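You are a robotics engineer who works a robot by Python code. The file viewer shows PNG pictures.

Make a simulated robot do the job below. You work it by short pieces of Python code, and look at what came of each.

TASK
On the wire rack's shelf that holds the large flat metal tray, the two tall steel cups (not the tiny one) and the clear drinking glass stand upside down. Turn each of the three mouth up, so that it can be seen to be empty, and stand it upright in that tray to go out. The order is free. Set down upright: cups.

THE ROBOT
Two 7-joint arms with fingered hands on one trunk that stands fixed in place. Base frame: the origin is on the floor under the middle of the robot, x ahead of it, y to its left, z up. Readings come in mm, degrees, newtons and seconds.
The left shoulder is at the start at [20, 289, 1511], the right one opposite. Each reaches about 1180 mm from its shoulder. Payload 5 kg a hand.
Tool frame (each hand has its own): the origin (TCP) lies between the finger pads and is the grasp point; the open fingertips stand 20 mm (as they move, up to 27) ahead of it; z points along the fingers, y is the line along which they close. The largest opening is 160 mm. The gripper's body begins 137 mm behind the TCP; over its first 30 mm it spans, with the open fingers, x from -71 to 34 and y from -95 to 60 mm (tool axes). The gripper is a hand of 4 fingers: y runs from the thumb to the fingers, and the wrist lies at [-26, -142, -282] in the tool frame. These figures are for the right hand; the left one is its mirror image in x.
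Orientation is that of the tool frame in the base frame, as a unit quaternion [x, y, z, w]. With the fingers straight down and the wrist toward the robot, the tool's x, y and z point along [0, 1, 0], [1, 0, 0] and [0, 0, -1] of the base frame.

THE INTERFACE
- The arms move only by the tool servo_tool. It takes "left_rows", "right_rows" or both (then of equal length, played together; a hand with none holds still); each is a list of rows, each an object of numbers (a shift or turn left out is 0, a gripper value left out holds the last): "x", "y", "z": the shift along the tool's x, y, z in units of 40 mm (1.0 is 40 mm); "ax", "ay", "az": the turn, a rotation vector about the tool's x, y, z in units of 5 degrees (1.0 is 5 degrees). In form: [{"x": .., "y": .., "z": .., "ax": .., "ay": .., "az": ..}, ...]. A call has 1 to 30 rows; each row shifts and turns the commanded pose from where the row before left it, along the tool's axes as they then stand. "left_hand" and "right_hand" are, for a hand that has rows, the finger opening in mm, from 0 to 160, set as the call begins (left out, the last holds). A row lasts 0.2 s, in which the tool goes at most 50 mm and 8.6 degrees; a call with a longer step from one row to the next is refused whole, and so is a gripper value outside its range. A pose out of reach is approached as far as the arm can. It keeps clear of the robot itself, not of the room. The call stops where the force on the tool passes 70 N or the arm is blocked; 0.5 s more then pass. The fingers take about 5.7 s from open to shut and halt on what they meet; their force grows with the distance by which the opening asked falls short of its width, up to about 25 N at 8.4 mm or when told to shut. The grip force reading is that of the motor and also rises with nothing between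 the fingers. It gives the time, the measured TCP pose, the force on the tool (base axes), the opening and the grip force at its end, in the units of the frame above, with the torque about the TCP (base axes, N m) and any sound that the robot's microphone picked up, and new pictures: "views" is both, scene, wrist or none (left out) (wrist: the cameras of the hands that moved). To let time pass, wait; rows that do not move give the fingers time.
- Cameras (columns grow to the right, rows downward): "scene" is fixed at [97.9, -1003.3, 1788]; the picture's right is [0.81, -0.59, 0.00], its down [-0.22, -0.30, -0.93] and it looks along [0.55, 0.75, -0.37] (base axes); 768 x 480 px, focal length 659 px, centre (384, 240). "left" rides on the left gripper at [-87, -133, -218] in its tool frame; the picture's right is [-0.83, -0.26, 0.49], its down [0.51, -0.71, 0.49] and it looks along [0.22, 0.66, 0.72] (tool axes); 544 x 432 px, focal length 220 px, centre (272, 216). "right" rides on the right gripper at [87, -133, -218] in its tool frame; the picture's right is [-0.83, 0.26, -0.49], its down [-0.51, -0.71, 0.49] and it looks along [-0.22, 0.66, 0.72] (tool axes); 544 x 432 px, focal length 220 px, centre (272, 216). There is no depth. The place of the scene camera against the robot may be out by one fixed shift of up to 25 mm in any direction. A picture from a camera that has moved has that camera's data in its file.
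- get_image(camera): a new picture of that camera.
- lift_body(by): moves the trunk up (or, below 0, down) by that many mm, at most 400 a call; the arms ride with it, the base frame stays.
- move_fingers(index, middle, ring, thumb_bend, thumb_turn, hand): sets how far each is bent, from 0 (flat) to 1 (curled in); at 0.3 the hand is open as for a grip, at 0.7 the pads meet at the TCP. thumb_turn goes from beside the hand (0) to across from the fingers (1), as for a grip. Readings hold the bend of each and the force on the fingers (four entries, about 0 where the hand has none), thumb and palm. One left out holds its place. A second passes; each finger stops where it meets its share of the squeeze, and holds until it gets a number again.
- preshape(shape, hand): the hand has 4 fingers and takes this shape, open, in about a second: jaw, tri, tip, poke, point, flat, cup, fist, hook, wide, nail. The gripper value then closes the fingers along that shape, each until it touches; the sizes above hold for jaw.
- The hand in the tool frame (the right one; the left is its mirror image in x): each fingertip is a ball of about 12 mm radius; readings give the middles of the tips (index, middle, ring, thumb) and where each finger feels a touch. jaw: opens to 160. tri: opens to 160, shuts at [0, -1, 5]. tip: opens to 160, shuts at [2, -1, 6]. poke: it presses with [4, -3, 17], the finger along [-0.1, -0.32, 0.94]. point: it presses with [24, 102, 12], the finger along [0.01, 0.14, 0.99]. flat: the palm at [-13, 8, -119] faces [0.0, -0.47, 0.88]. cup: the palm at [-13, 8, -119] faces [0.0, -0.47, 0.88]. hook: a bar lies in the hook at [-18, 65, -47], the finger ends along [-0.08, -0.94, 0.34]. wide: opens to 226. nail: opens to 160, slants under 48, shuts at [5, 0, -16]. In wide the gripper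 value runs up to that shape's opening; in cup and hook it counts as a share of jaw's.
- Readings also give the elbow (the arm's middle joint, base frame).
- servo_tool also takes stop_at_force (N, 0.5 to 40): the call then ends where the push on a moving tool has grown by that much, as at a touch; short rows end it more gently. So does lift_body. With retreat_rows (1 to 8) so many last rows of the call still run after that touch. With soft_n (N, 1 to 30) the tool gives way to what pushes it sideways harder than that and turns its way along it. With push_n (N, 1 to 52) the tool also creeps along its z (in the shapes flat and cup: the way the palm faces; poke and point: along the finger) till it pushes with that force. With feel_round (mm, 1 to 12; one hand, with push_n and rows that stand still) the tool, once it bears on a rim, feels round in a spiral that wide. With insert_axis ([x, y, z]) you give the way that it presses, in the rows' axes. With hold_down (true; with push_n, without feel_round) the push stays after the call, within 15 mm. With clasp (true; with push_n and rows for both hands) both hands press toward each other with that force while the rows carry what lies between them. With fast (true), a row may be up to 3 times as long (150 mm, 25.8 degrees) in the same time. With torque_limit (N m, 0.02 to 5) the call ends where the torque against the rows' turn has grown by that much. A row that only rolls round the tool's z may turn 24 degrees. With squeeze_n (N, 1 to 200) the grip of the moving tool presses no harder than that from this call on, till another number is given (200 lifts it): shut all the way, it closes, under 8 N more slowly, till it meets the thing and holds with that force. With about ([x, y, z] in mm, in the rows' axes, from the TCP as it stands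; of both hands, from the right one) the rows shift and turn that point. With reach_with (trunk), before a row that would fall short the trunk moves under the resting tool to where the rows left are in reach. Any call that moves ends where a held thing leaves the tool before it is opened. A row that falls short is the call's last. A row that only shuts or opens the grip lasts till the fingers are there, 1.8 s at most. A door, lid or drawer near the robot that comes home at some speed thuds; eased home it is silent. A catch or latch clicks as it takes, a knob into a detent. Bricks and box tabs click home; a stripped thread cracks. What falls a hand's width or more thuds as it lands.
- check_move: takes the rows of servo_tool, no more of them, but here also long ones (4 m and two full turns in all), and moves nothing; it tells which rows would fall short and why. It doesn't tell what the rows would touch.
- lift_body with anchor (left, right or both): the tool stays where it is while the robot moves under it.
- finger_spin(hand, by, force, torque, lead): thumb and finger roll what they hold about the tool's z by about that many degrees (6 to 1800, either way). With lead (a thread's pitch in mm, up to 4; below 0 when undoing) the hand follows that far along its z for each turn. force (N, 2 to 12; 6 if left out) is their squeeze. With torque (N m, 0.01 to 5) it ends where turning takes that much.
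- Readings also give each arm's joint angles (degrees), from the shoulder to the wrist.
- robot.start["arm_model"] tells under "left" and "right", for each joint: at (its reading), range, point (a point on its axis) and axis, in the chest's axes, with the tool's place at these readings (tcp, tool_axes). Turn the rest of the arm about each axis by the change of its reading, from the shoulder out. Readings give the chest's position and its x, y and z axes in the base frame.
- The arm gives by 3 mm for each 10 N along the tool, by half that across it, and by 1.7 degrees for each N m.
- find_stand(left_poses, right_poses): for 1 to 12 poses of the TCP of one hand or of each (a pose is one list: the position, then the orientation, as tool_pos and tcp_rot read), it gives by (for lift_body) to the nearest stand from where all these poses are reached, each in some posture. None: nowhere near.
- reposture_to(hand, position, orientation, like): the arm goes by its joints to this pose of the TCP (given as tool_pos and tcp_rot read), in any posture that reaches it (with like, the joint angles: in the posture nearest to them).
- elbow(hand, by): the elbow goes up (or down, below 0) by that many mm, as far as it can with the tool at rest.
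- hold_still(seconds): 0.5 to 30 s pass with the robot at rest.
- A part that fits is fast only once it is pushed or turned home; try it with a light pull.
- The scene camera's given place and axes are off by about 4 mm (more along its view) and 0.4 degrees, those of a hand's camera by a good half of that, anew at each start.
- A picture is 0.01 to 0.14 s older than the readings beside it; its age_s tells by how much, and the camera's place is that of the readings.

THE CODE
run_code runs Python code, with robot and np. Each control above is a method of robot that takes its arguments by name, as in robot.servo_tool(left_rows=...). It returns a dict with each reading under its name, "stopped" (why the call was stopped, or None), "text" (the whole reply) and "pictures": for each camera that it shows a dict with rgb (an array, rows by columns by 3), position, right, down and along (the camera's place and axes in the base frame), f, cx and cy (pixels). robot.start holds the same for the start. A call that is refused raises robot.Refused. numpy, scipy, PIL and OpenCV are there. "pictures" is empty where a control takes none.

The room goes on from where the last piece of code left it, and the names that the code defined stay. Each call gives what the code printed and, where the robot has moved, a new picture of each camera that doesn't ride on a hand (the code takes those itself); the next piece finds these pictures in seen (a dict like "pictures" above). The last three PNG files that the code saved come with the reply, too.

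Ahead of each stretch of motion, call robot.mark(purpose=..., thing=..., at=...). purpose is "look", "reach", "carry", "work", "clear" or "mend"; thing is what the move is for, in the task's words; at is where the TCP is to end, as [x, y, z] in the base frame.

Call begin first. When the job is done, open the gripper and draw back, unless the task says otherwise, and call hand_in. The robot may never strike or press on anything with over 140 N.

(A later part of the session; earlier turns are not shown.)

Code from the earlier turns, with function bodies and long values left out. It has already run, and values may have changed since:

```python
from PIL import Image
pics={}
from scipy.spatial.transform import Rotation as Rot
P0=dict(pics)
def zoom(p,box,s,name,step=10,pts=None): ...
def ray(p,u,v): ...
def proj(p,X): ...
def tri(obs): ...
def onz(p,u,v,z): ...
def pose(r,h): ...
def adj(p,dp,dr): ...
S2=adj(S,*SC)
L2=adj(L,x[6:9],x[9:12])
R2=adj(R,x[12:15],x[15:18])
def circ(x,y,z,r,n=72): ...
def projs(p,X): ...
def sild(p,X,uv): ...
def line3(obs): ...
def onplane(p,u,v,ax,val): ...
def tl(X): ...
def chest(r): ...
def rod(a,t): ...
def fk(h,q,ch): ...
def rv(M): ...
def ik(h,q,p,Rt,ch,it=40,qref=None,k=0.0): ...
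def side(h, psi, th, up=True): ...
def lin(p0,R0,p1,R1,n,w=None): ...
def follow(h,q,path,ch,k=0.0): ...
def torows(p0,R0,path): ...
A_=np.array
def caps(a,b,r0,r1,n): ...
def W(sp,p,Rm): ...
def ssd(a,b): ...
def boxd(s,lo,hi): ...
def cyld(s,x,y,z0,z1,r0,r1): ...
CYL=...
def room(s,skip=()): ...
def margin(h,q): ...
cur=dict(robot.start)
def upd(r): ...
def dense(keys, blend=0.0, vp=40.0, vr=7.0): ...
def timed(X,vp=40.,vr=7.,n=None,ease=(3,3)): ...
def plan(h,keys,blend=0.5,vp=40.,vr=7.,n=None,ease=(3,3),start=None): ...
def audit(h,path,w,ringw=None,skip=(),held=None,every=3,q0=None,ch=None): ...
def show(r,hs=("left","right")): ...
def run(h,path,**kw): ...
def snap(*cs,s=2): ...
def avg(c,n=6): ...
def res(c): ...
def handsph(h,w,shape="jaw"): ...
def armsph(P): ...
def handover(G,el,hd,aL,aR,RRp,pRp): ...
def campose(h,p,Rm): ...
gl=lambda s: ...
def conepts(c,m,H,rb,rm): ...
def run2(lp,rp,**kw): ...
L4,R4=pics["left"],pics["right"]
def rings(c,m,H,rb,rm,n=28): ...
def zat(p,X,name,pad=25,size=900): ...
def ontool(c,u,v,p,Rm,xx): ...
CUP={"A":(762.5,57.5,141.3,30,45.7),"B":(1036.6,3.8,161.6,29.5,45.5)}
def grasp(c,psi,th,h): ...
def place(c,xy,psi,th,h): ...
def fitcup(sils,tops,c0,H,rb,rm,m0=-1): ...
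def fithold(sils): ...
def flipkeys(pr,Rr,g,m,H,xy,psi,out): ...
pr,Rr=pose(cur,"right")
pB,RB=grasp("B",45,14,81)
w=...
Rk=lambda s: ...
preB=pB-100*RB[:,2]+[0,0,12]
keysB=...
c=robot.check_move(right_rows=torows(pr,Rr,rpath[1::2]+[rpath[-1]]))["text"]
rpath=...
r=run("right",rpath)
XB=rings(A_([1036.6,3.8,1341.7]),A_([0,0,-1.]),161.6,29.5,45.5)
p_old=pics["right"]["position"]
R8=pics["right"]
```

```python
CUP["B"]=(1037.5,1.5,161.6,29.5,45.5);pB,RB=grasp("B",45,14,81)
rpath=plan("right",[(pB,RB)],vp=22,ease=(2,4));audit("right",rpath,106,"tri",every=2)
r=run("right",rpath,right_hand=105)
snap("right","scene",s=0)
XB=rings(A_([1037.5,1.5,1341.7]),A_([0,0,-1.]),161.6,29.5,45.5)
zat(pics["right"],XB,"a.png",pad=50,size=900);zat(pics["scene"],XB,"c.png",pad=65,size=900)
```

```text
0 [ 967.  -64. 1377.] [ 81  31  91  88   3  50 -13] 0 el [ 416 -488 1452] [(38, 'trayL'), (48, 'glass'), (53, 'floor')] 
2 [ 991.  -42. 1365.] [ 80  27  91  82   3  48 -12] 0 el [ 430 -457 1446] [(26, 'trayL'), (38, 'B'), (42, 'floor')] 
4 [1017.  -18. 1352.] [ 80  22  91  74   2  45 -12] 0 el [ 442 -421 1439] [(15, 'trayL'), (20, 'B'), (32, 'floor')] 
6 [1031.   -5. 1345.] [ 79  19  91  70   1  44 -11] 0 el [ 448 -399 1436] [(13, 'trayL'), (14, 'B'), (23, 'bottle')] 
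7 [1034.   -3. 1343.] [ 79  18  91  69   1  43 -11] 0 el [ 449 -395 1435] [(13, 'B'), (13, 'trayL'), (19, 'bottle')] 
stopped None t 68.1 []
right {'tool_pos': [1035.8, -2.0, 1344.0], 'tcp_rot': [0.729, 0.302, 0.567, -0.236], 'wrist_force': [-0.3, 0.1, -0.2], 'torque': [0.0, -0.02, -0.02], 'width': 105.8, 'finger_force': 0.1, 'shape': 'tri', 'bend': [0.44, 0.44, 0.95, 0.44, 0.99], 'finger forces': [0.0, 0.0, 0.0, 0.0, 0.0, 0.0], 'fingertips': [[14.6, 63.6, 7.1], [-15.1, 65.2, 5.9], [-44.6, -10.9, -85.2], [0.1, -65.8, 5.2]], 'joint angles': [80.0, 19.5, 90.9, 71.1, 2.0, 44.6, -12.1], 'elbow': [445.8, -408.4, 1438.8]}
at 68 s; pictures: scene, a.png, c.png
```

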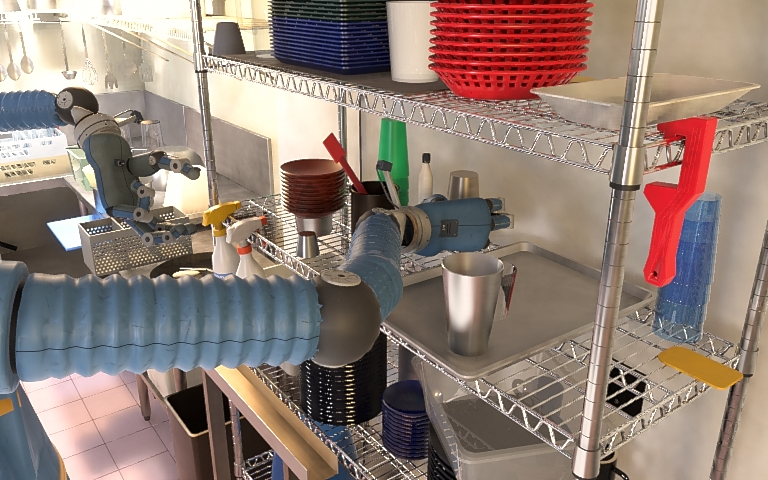

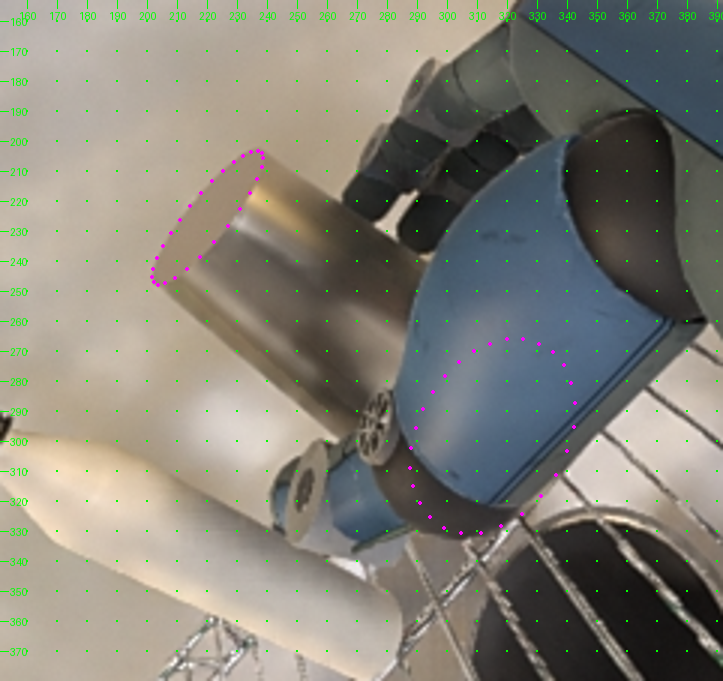

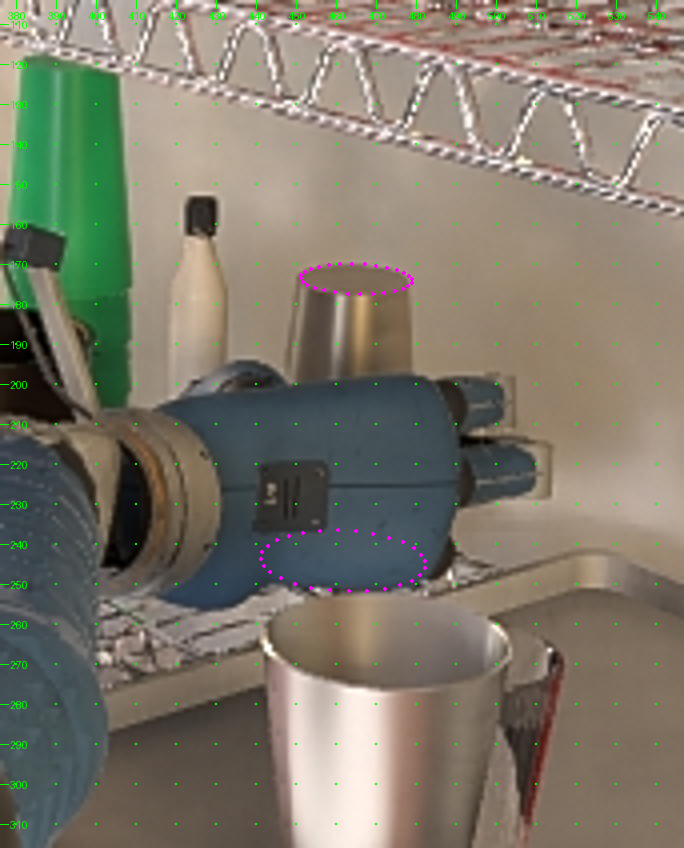

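```python
r=upd(robot.servo_tool(right_rows=[{}]*2,right_hand=0,squeeze_n=16));show(r,("right",))
snap("right","scene",s=0)
zat(pics["right"],XB,"a.png",pad=20,size=700);zat(pics["scene"],XB,"c.png",pad=20,size=600)
pr,Rr=pose(cur,"right");gB=Rr.T@(A_([1037.5,1.5,1341.8])-pr);mB=Rr.T@A_([0,0,-1.]);print(gB,mB*100)
heldB=conepts(gB,mB,161.6,29.5,45.5)
pP,RP,Rk=flipkeys(pr,Rr,gB,mB,161.6,(728,-188),-10,None)
keys1=[(pr+[-4,-6,16],Rr),(pr+[-55,-55,62],Rr),(A_([880,-72,1428.]),Rk(0.10))]
keys2=[(A_([770,-90,1438.]),Rk(0.42)),(A_([712,-135,1436.]),Rk(0.74)),(pP+[-6,6,48],Rk(0.98)),(pP+[0,0,12],RP)]
p1=plan("right",keys1,blend=0.45,vp=30,vr=6,ease=(3,1));p2=plan("right",keys2,blend=0.55,vp=30,vr=6.5,ease=(1,3),n=30,start=p1[-1])
audit("right",p1+p2,72,"tri",skip=("B",),held=heldB,every=2)
print(robot.check_move(right_rows=torows(pr,Rr,(p1+p2)[1::2]+[p2[-1]]))["text"])
```

```text
stopped None t 70.9 []
right {'tool_pos': [1036.3, -2.5, 1344.1], 'tcp_rot': [0.729, 0.302, 0.567, -0.236], 'wrist_force': [0.8, -0.4, -0.2], 'mean force': [0.07, -0.07, 0.0], 'torque': [0.04, 0.01, 0.05], 'width': 66.4, 'finger_force': 16.0, 'shape': 'tri', 'bend': [0.56, 0.53, 1.0, 0.53, 1.0], 'finger forces': [7.7, 6.8, 0.0, 0.0, 13.9, 0.0], 'fingertips': [[15.1, 39.9, 7.3], [-14.6, 47.2, 5.7], [-45.0, -9.1, -100.3], [0.5, -51.1, 5.1]], 'touch': [[12.7, 31.8, 3.1], [-16.7, 37.0, 5.0], None, [-2.2, -41.1, 1.3]], 'joint angles': [80.0, 19.5, 90.9, 71.1, 2.0, 44.5, -12.0], 'elbow': [445.8, -408.4, 1438.8]}
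[-1.3 -2.   4.1] [-96.9   0.2  24.6]
0 [1034.   -5. 1350.] [ 80  19  91  70   3  43 -12] 0 el [ 450 -399 1439] [(19, 'trayL'), (31, 'bottle'), (37, 'floor')] [(6, 'shelf'), (37, 'bottle')]
2 [1016.  -24. 1375.] [ 82  23  91  76   5  46 -14] 0 el [ 442 -430 1453] [(36, 'trayL'), (53, 'bottle'), (53, 'floor')] [(31, 'shelf'), (34, 'trayL')]
4 [ 978.  -56. 1405.] [ 84  30  91  87   7  50 -16] 0 el [ 425 -479 1471] [(40, 'upper'), (66, 'glass'), (67, 'trayL')] [(34, 'trayL'), (51, 'floor')]
6 [ 922.  -66. 1419.] [ 87  35  88  98   6  58 -21] 0 el [ 409 -511 1490] [(34, 'upper'), (69, 'glass'), (86, 'trayL')] [(49, 'trayL'), (66, 'floor')]
8 [ 880.  -72. 1428.] [ 89  37  86 106   4  65 -25] 0 el [ 399 -529 1504] [(53, 'upper'), (87, 'glass'), (94, 'A')] [(55, 'trayL'), (72, 'floor')]
10 [ 863.  -75. 1430.] [ 91  38  83 109   2  68 -30] 0 el [ 397 -532 1516] [(77, 'upper'), (97, 'A'), (102, 'glass')] [(51, 'trayL'), (69, 'floor')]
12 [ 841.  -78. 1432.] [ 94  38  79 113  -1  72 -38] 0 el [ 395 -534 1532] [(72, 'upper'), (106, 'A'), (112, 'trayL')] [(48, 'trayL'), (65, 'floor')]
14 [ 818.  -82. 1434.] [ 97  38  75 117  -3  76 -46] 0 el [ 393 -535 1548] [(64, 'upper'), (104, 'trayL'), (119, 'A')] [(54, 'trayL'), (70, 'floor')]
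16 [ 796.  -86. 1436.] [100  38  71 121  -6  80 -53] 0 el [ 391 -534 1564] [(60, 'upper'), (97, 'trayL'), (115, 'floor')] [(66, 'trayL'), (81, 'floor')]
18 [ 774.  -90. 1438.] [102  38  67 124  -9  83 -62] 0 el [ 390 -532 1580] [(62, 'upper'), (94, 'trayL'), (111, 'floor')] [(85, 'trayL'), (95, 'floor')]
20 [ 760.  -98. 1438.] [105  37  63 126 -13  85 -69] 0 el [ 387 -532 1596] [(61, 'upper'), (91, 'trayL'), (107, 'floor')] [(95, 'glass'), (102, 'trayL')]
22 [ 748. -107. 1437.] [108  37  58 128 -16  86 -77] 0 el [ 384 -531 1611] [(67, 'upper'), (91, 'trayL'), (103, 'trayF')] [(89, 'glass'), (102, 'A')]
24 [ 736. -116. 1437.] [111  37  53 130 -19  87 -85] 0 el [ 380 -530 1626] [(75, 'upper'), (94, 'trayL'), (100, 'trayF')] [(92, 'A'), (93, 'glass')]
26 [ 724. -125. 1436.] [114  36  48 132 -23  87 -93] 0 el [ 376 -528 1642] [(84, 'upper'), (100, 'trayF'), (102, 'trayL')] [(82, 'trayL'), (85, 'A')]
28 [ 714. -135. 1435.] [ 116   36   43  133  -26   87 -100] 0 el [ 372 -525 1658] [(91, 'upper'), (101, 'trayF'), (109, 'trayL')] [(69, 'trayL'), (75, 'trayF')]
30 [ 714. -146. 1427.] [ 118   35   37  133  -30   86 -107] 0 el [ 370 -520 1670] [(95, 'trayF'), (103, 'trayL'), (104, 'A')] [(55, 'trayL'), (63, 'trayF')]
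32 [ 716. -159. 1417.] [ 120   33   31  132  -34   85 -113] 0 el [ 370 -513 1681] [(83, 'trayF'), (88, 'A'), (99, 'trayL')] [(51, 'trayL'), (53, 'trayF')]
34 [ 717. -171. 1407.] [ 122   31   26  131  -38   84 -120] 0 el [ 370 -503 1692] [(73, 'A'), (73, 'trayF'), (81, 'trayL')] [(45, 'trayF'), (46, 'trayL')]
36 [ 721. -182. 1383.] [ 121   29   21  129  -41   85 -125] 0 el [ 380 -490 1690] [(44, 'trayF'), (44, 'trayL'), (61, 'floor')] [(31, 'floor'), (31, 'trayF')]
38 [ 725. -185. 1364.] [ 119   28   20  127  -43   86 -126] 0 el [ 389 -484 1677] [(21, 'trayF'), (23, 'trayL'), (38, 'floor')] [(12, 'floor'), (24, 'shelf')]
every row is in reach
right fingertips at the last pose, as now bent (base frame): [[741.0, -148.0, 1350.0], [734.0, -140.0, 1378.0], [616.0, -177.0, 1381.0], [719.0, -237.0, 1363.0]]
at 71 s; pictures: scene, a.png, c.png
```

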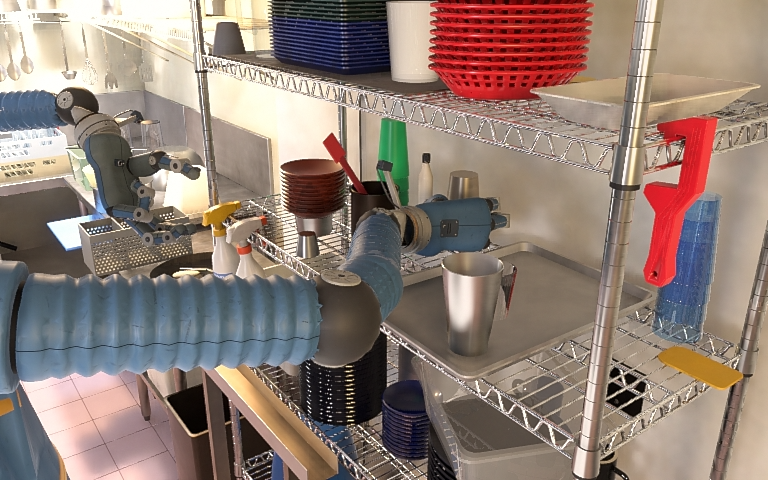

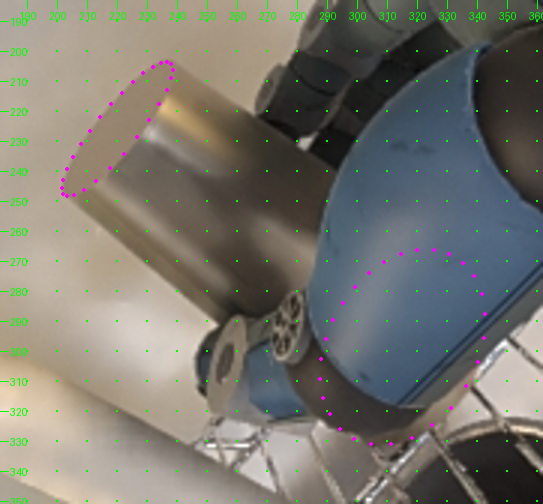

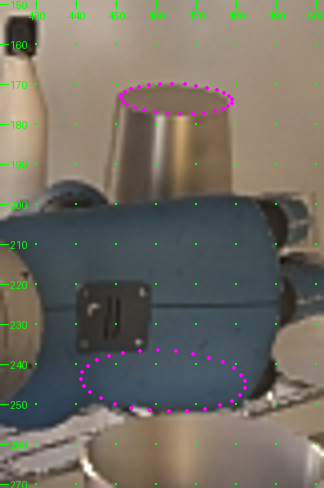

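```python
robot.mark(purpose="carry",thing="tall steel cup (far)",at=pP.tolist())
r=run("right",p1)
if not r["stopped"] and r["right_width"]>60:
    r=run("right",plan("right",keys2,blend=0.55,vp=30,vr=6.5,ease=(1,3),n=30))
snap("left","right","scene",s=0)
pr,Rr=pose(cur,"right");X=rings(pr+Rr@gB,Rr@mB,161.6,29.5,45.5);print("base",pr+Rr@(gB-80.8*mB),Rr@mB*57.3)
zat(pics["left"],X,"a.png",pad=25,size=800);zat(pics["right"],X,"b.png",pad=40,size=700);zat(pics["scene"],X,"c.png",pad=45,size=900)
```

```text
stopped None t 73.3 []
right {'tool_pos': [878.6, -75.3, 1427.6], 'tcp_rot': [0.729, 0.393, 0.549, -0.108], 'wrist_force': [-0.2, -0.1, -1.5], 'torque': [-0.03, -0.01, 0.01], 'width': 66.0, 'finger_force': 16.4, 'shape': 'tri', 'bend': [0.56, 0.53, 1.0, 0.53, 1.0], 'finger forces': [7.5, 6.8, 0.1, 0.1, 14.0, 0.1], 'fingertips': [[15.1, 39.9, 7.3], [-14.6, 47.2, 5.7], [-44.8, -7.5, -103.3], [0.5, -51.1, 5.1]], 'touch': [[12.7, 30.6, 2.7], [-17.2, 36.3, 5.2], None, [-2.1, -41.4, 1.5]], 'joint angles': [89.7, 37.7, 85.2, 107.8, 4.0, 65.9, -24.6], 'elbow': [396.4, -535.0, 1510.9]}
stopped None t 79.7 []
right {'tool_pos': [725.4, -183.9, 1363.2], 'tcp_rot': [0.055, 0.614, -0.066, 0.785], 'wrist_force': [0.2, 0.6, -1.8], 'torque': [0.01, -0.02, -0.01], 'width': 66.0, 'finger_force': 16.0, 'shape': 'tri', 'bend': [0.56, 0.53, 1.0, 0.53, 1.0], 'finger forces': [8.1, 8.1, 0.1, 0.0, 15.5, 0.0], 'fingertips': [[15.1, 39.9, 7.3], [-14.5, 46.2, 5.2], [-44.1, -7.1, -103.0], [1.0, -50.1, 3.6]], 'touch': [[13.6, 31.6, 2.4], [-15.9, 36.7, 5.1], None, [-1.1, -41.4, 0.0]], 'joint angles': [119.7, 27.5, 19.5, 128.1, -42.2, 86.4, -125.7], 'elbow': [384.3, -485.0, 1681.6]}
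base [ 728.3 -186.1 1284.7] [ 0.3 -0.3 57.3]
at 80 s; pictures: scene, a.png, b.png, c.png
```

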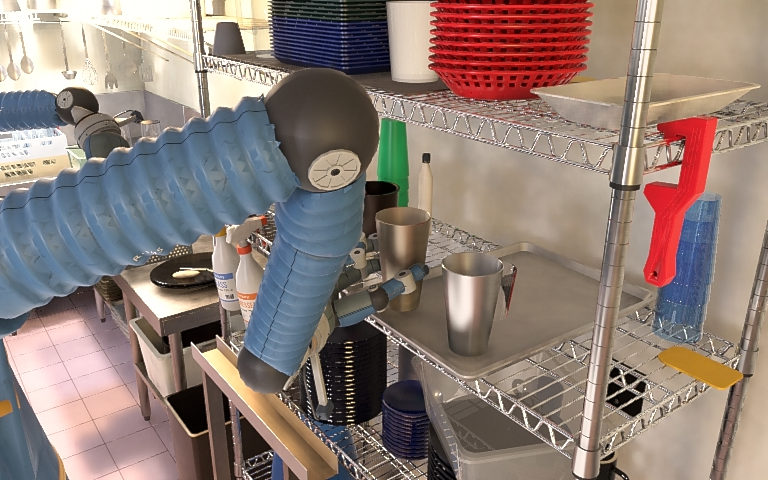

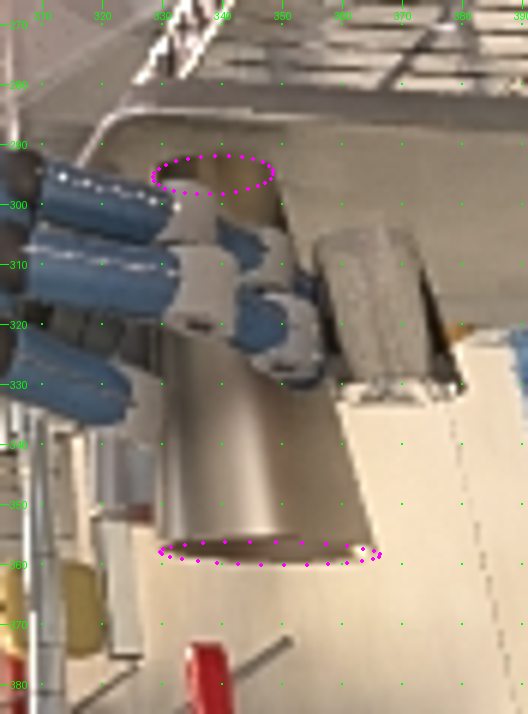

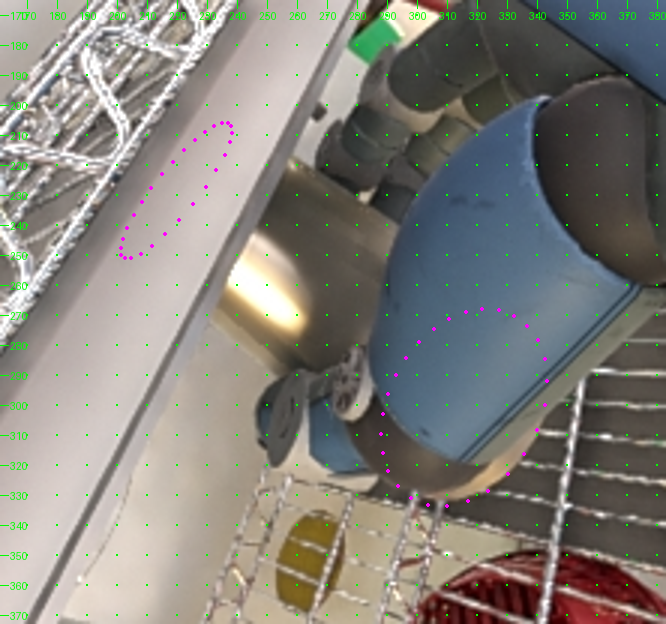

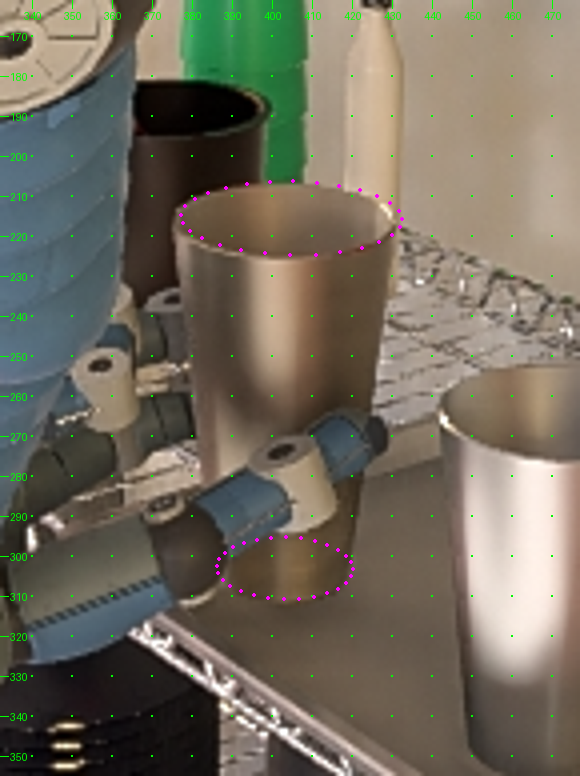

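```python
pr,Rr=pose(cur,"right")
r=run("right",[(pr+[0,0,-d],Rr) for d in (4,7.5,10,11.5,13,14.5,16)],stop_at_force=3)
pr,Rr=pose(cur,"right");print("base",pr+Rr@(gB-80.8*mB),Rr@mB*57.3)
snap("left","right","scene",s=0);X=rings(pr+Rr@gB,Rr@mB,161.6,29.5,45.5)
zat(pics["left"],X,"a.png",pad=35,size=800);zat(pics["scene"],X,"c.png",pad=55,size=900)
CYL["B"]=(728,-187,1273,1435,30,46)
rpath=plan("right",[(pr+[-80,14,14],Rr),(pr+[-140,20,5],Rr)],blend=0.5,vp=30,ease=(2,3));audit("right",rpath,114,"tri",every=2)
print(robot.check_move(right_rows=torows(pr,Rr,rpath))["text"])
```

```text
stopped stopped in row 6 (right hand): the force on the tool changed by as much as was asked; the commanded pose now lies on the row's line, as far along as the tool got t 81.3 []
right {'tool_pos': [726.8, -182.4, 1353.2], 'tcp_rot': [0.055, 0.615, -0.067, 0.783], 'wrist_force': [0.8, -0.2, 0.6], 'torque': [0.02, -0.02, 0.0], 'width': 66.0, 'finger_force': 15.5, 'shape': 'tri', 'bend': [0.56, 0.53, 1.0, 0.53, 1.0], 'finger forces': [7.9, 8.2, 0.1, 0.0, 15.5, 0.1], 'fingertips': [[15.1, 39.9, 7.3], [-15.1, 47.0, 6.6], [-44.1, -7.1, -103.0], [-0.2, -49.7, 3.7]], 'touch': [[12.6, 32.0, 3.9], [-17.0, 36.3, 5.1], None, [-2.0, -41.7, -0.1]], 'joint angles': [118.3, 27.0, 19.4, 127.4, -42.4, 87.2, -125.6], 'elbow': [390.6, -485.1, 1673.6]}
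base [ 729.4 -184.7 1274.7] [ 0.5 -0.2 57.3]
0 [ 718. -181. 1355.] [ 118   27   20  127  -42   87 -126] 0 el [ 391 -477 1673] [(15, 'B'), (16, 'trayF'), (16, 'trayL')] 
2 [ 676. -174. 1362.] [ 119   27   20  133  -42   91 -129] 0 el [ 389 -478 1675] [(31, 'B'), (32, 'trayF'), (32, 'trayL')] 
4 [ 625. -166. 1364.] [ 117   27   20  140  -43   97 -135] 0 el [ 393 -477 1667] [(48, 'trayF'), (48, 'trayL'), (66, 'floor')] 
6 [ 593. -163. 1359.] [ 115   27   20  144  -45  101 -138] 0 el [ 401 -475 1651] [(56, 'trayF'), (57, 'trayL'), (74, 'floor')] 
7 [ 587. -162. 1358.] [ 114   27   20  144  -45  102 -139] 2 el [ 402 -475 1648] [(60, 'trayF'), (60, 'trayL'), (77, 'floor')] 
right hand would fall short: row 8 (row 8: joint 4 at its end (1 is at the shoulder); short by 5.0 mm and 0.0 degrees; the last pose is in reach with the trunk moved by 50.0 mm; with reach_with the robot looks for a place from which the rows are in reach)
right fingertips at the last pose, as now bent (base frame): [[602.0, -125.0, 1344.0], [595.0, -117.0, 1373.0], [475.0, -151.0, 1375.0], [581.0, -213.0, 1357.0]]
at 81 s; pictures: scene, a.png, c.png
```

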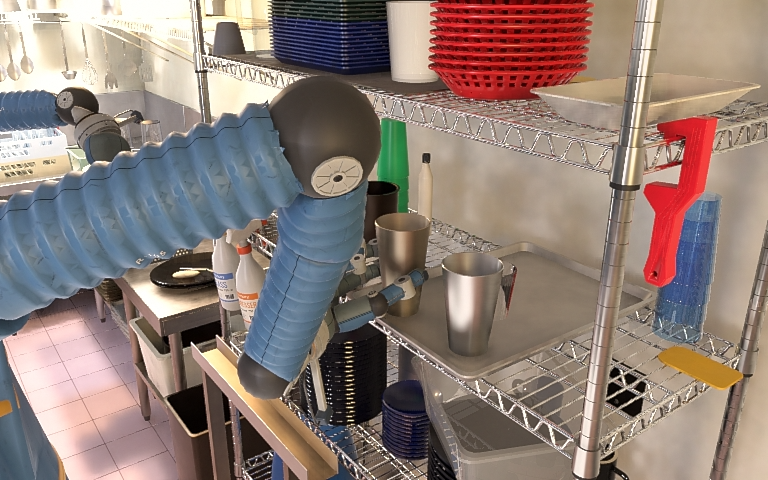

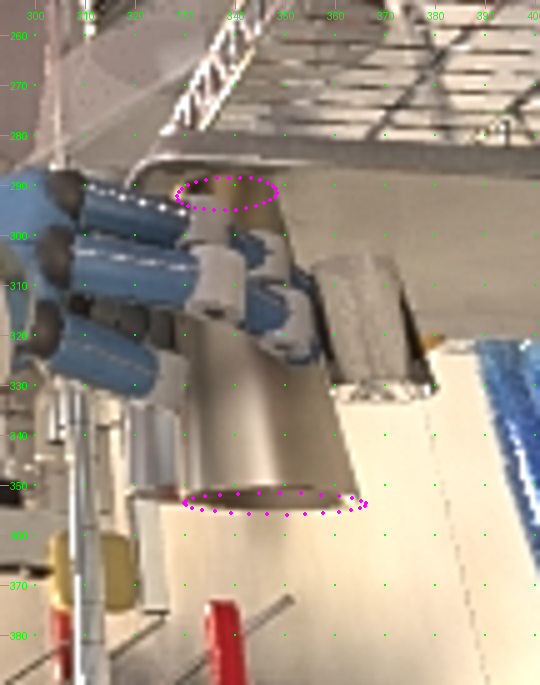

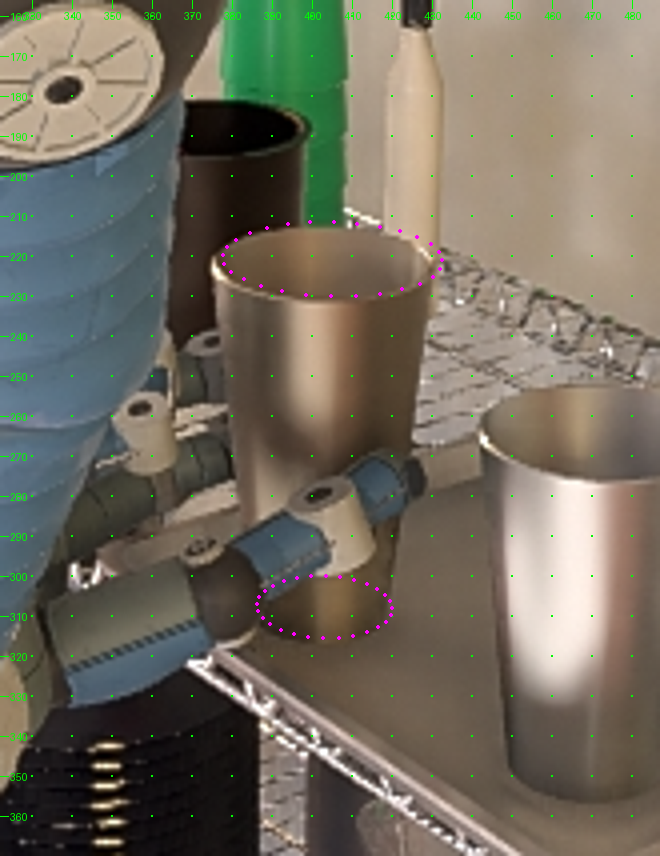

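```python
end=pr+[-165,15,-75]
keysC=[(pr+[-85,15,12],Rr),(end,Rr)]
rpath=plan("right",keysC,blend=0.5,vp=30,ease=(2,3));audit("right",rpath,114,"tri",every=1)
c=robot.check_move(right_rows=torows(pr,Rr,rpath))["text"];print(c[:200]);assert c.startswith("every row")
robot.mark(purpose="clear",thing="tall steel cup (far)",at=end.tolist())
r=upd(robot.servo_tool(right_rows=[{}],right_hand=114));show(r,("right",))
if r["right_width"]>105 and max(r["right_finger forces"])<0.5:
    r=run("right",plan("right",keysC,blend=0.5,vp=30,ease=(2,3)))
snap("left","scene")
d=np.abs(pics["scene"]["rgb"].astype(int)-P0["scene"]["rgb"].astype(int)).max(2)
Image.fromarray(np.clip(d*3,0,255).astype(np.uint8)).resize((1152,720)).save("diff.png")
```

```text
0 [ 718. -181. 1354.] [ 118   27   20  127  -42   87 -126] 0 el [ 391 -477 1672] [(16, 'B'), (16, 'trayF'), (16, 'trayL')] 
1 [ 701. -178. 1357.] [ 118   27   20  130  -42   89 -127] 0 el [ 391 -477 1674] [(20, 'B'), (22, 'trayF'), (22, 'trayL')] 
2 [ 674. -173. 1361.] [ 118   27   20  134  -42   91 -130] 0 el [ 390 -478 1674] [(31, 'trayF'), (31, 'trayL'), (32, 'B')] 
3 [ 648. -169. 1361.] [ 118   27   20  137  -42   94 -132] 0 el [ 392 -478 1670] [(38, 'trayF'), (38, 'trayL'), (51, 'B')] 
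4 [ 626. -167. 1347.] [ 115   27   19  139  -44   98 -135] 0 el [ 401 -475 1651] [(33, 'trayF'), (33, 'trayL'), (50, 'floor')] 
5 [ 607. -167. 1328.] [ 111   26   19  139  -47  101 -137] 0 el [ 411 -472 1626] [(23, 'trayF'), (23, 'trayL'), (40, 'floor')] 
6 [ 589. -167. 1308.] [ 107   26   19  139  -49  104 -139] 0 el [ 419 -469 1599] [(31, 'trayF'), (31, 'trayL'), (42, 'floor')] 
7 [ 575. -167. 1293.] [ 104   25   18  139  -51  106 -141] 0 el [ 424 -468 1577] [(45, 'trayF'), (45, 'trayL'), (51, 'floor')] 
8 [ 566. -167. 1283.] [ 102   25   18  139  -53  108 -142] 0 el [ 426 -467 1562] [(54, 'trayF'), (54, 'trayL'), (60, 'floor')] 
9 [ 562. -167. 1278.] [ 101   25   18  139  -53  108 -143] 0 el [ 427 -467 1554] [(58, 'trayF'), (58, 'trayL'), (64, 'floor')] 
every row is in reach
right fingertips at the last pose, as now bent (base frame): [[578.0, -130.0, 1264.0], [571.0, -122.0, 1293.0], [450.0, -156.0, 1295.0], [556.0, -218.0, 1277.0]]
stopped None t 82.8 []
right {'tool_pos': [726.5, -182.1, 1353.6], 'tcp_rot': [0.055, 0.615, -0.067, 0.783], 'wrist_force': [-0.2, 0.0, -0.3], 'mean force': [0.0, -0.17, -0.39], 'torque': [-0.01, 0.01, 0.04], 'width': 114.4, 'finger_force': 0.1, 'shape': 'tri', 'bend': [0.42, 0.42, 0.95, 0.42, 0.99], 'finger forces': [0.0, 0.1, 0.0, 0.0, 0.0, 0.0], 'fingertips': [[14.7, 69.6, 7.4], [-14.7, 68.4, 5.7], [-45.5, -11.1, -87.0], [-0.2, -70.7, 5.1]], 'joint angles': [118.3, 27.0, 19.4, 127.4, -42.4, 87.2, -125.6], 'elbow': [390.6, -485.1, 1673.6]}
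stopped None t 85.4 []
right {'tool_pos': [560.5, -167.7, 1274.8], 'tcp_rot': [0.055, 0.615, -0.067, 0.783], 'wrist_force': [0.0, 0.2, -1.3], 'torque': [-0.01, -0.02, 0.04], 'width': 114.9, 'finger_force': 0.0, 'shape': 'tri', 'bend': [0.41, 0.42, 0.95, 0.41, 0.99], 'finger forces': [0.1, 0.1, 0.1, 0.0, 0.1, 0.0], 'fingertips': [[14.7, 69.6, 7.4], [-14.7, 68.4, 5.7], [-45.5, -11.1, -87.0], [-0.2, -70.7, 5.1]], 'joint angles': [96.8, 32.5, 23.5, 139.8, -58.0, 102.5, -149.1], 'elbow': [407.7, -516.9, 1527.7]}
at 85 s; pictures: scene, left.png, scene.png, diff.png
```

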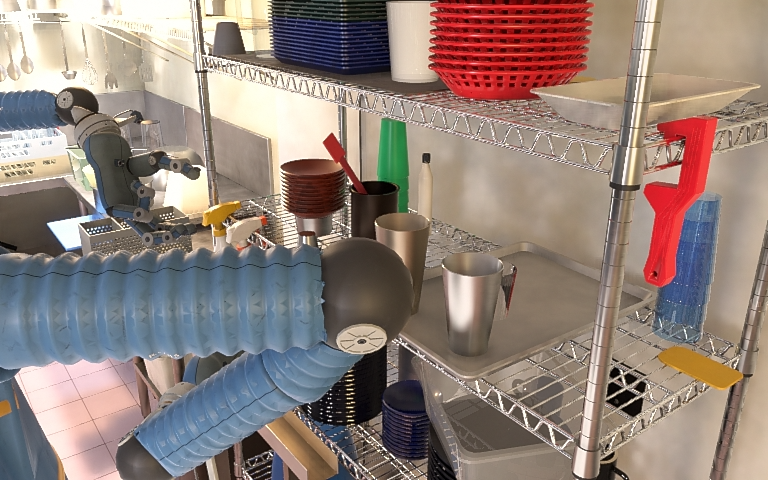

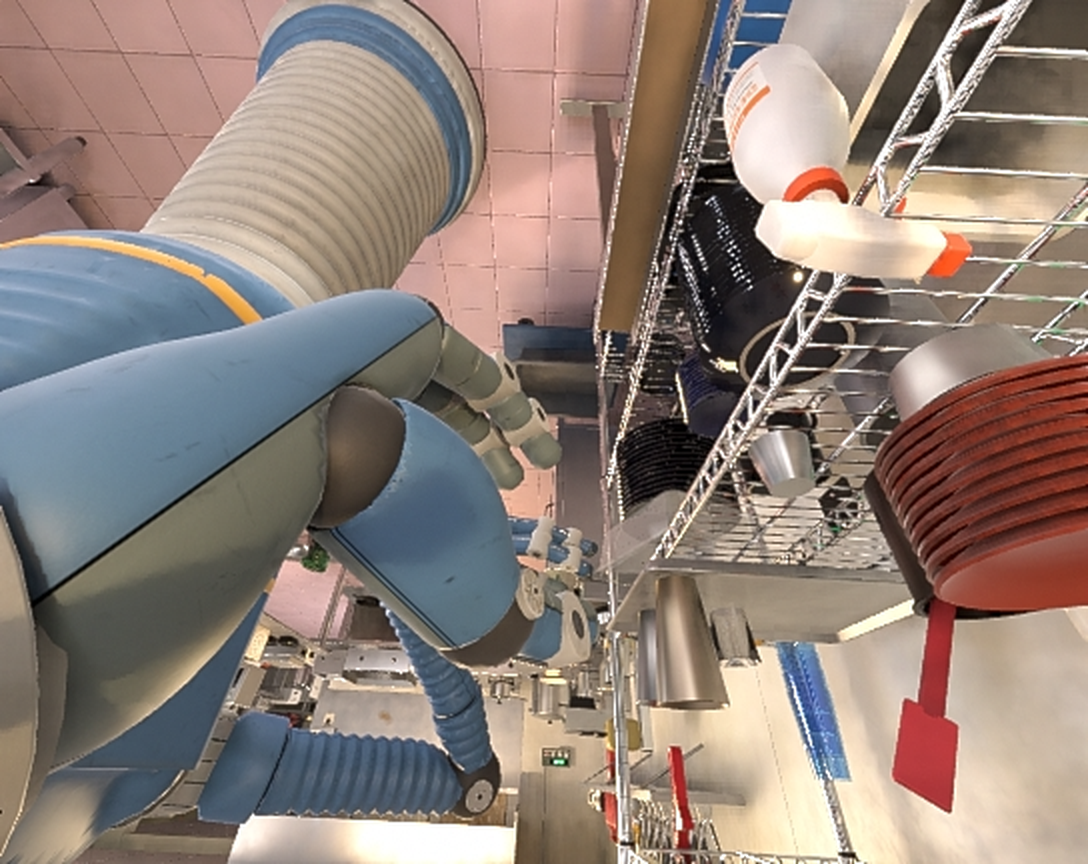

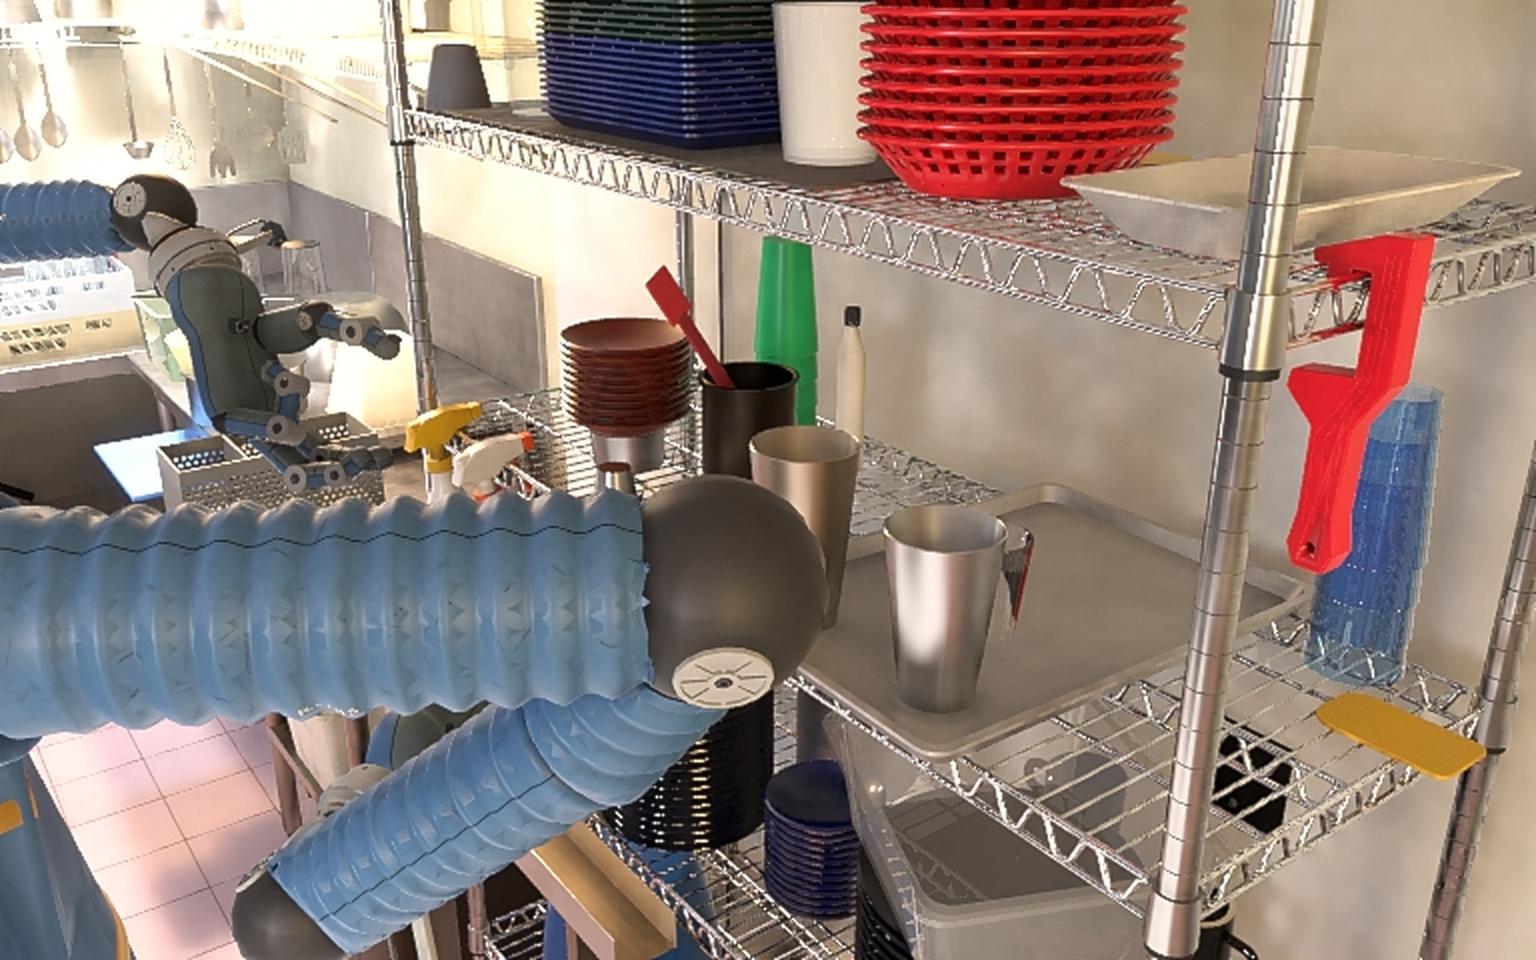

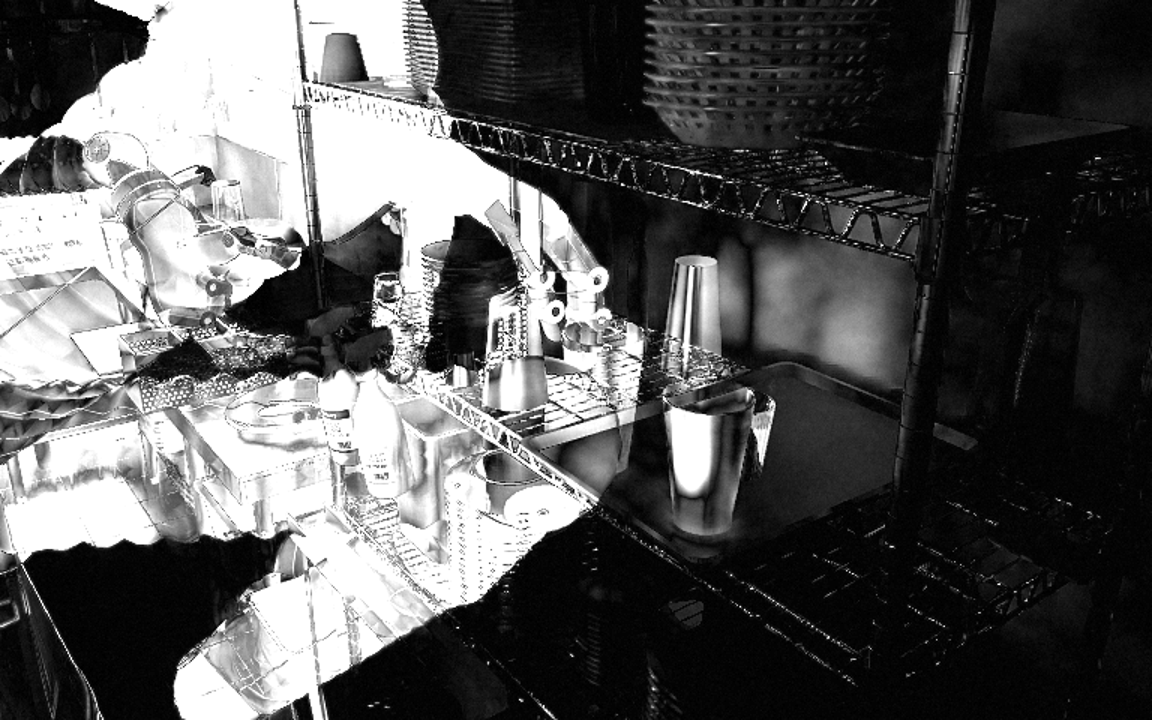

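Request:
hand_in()

```text
Handed in.
```

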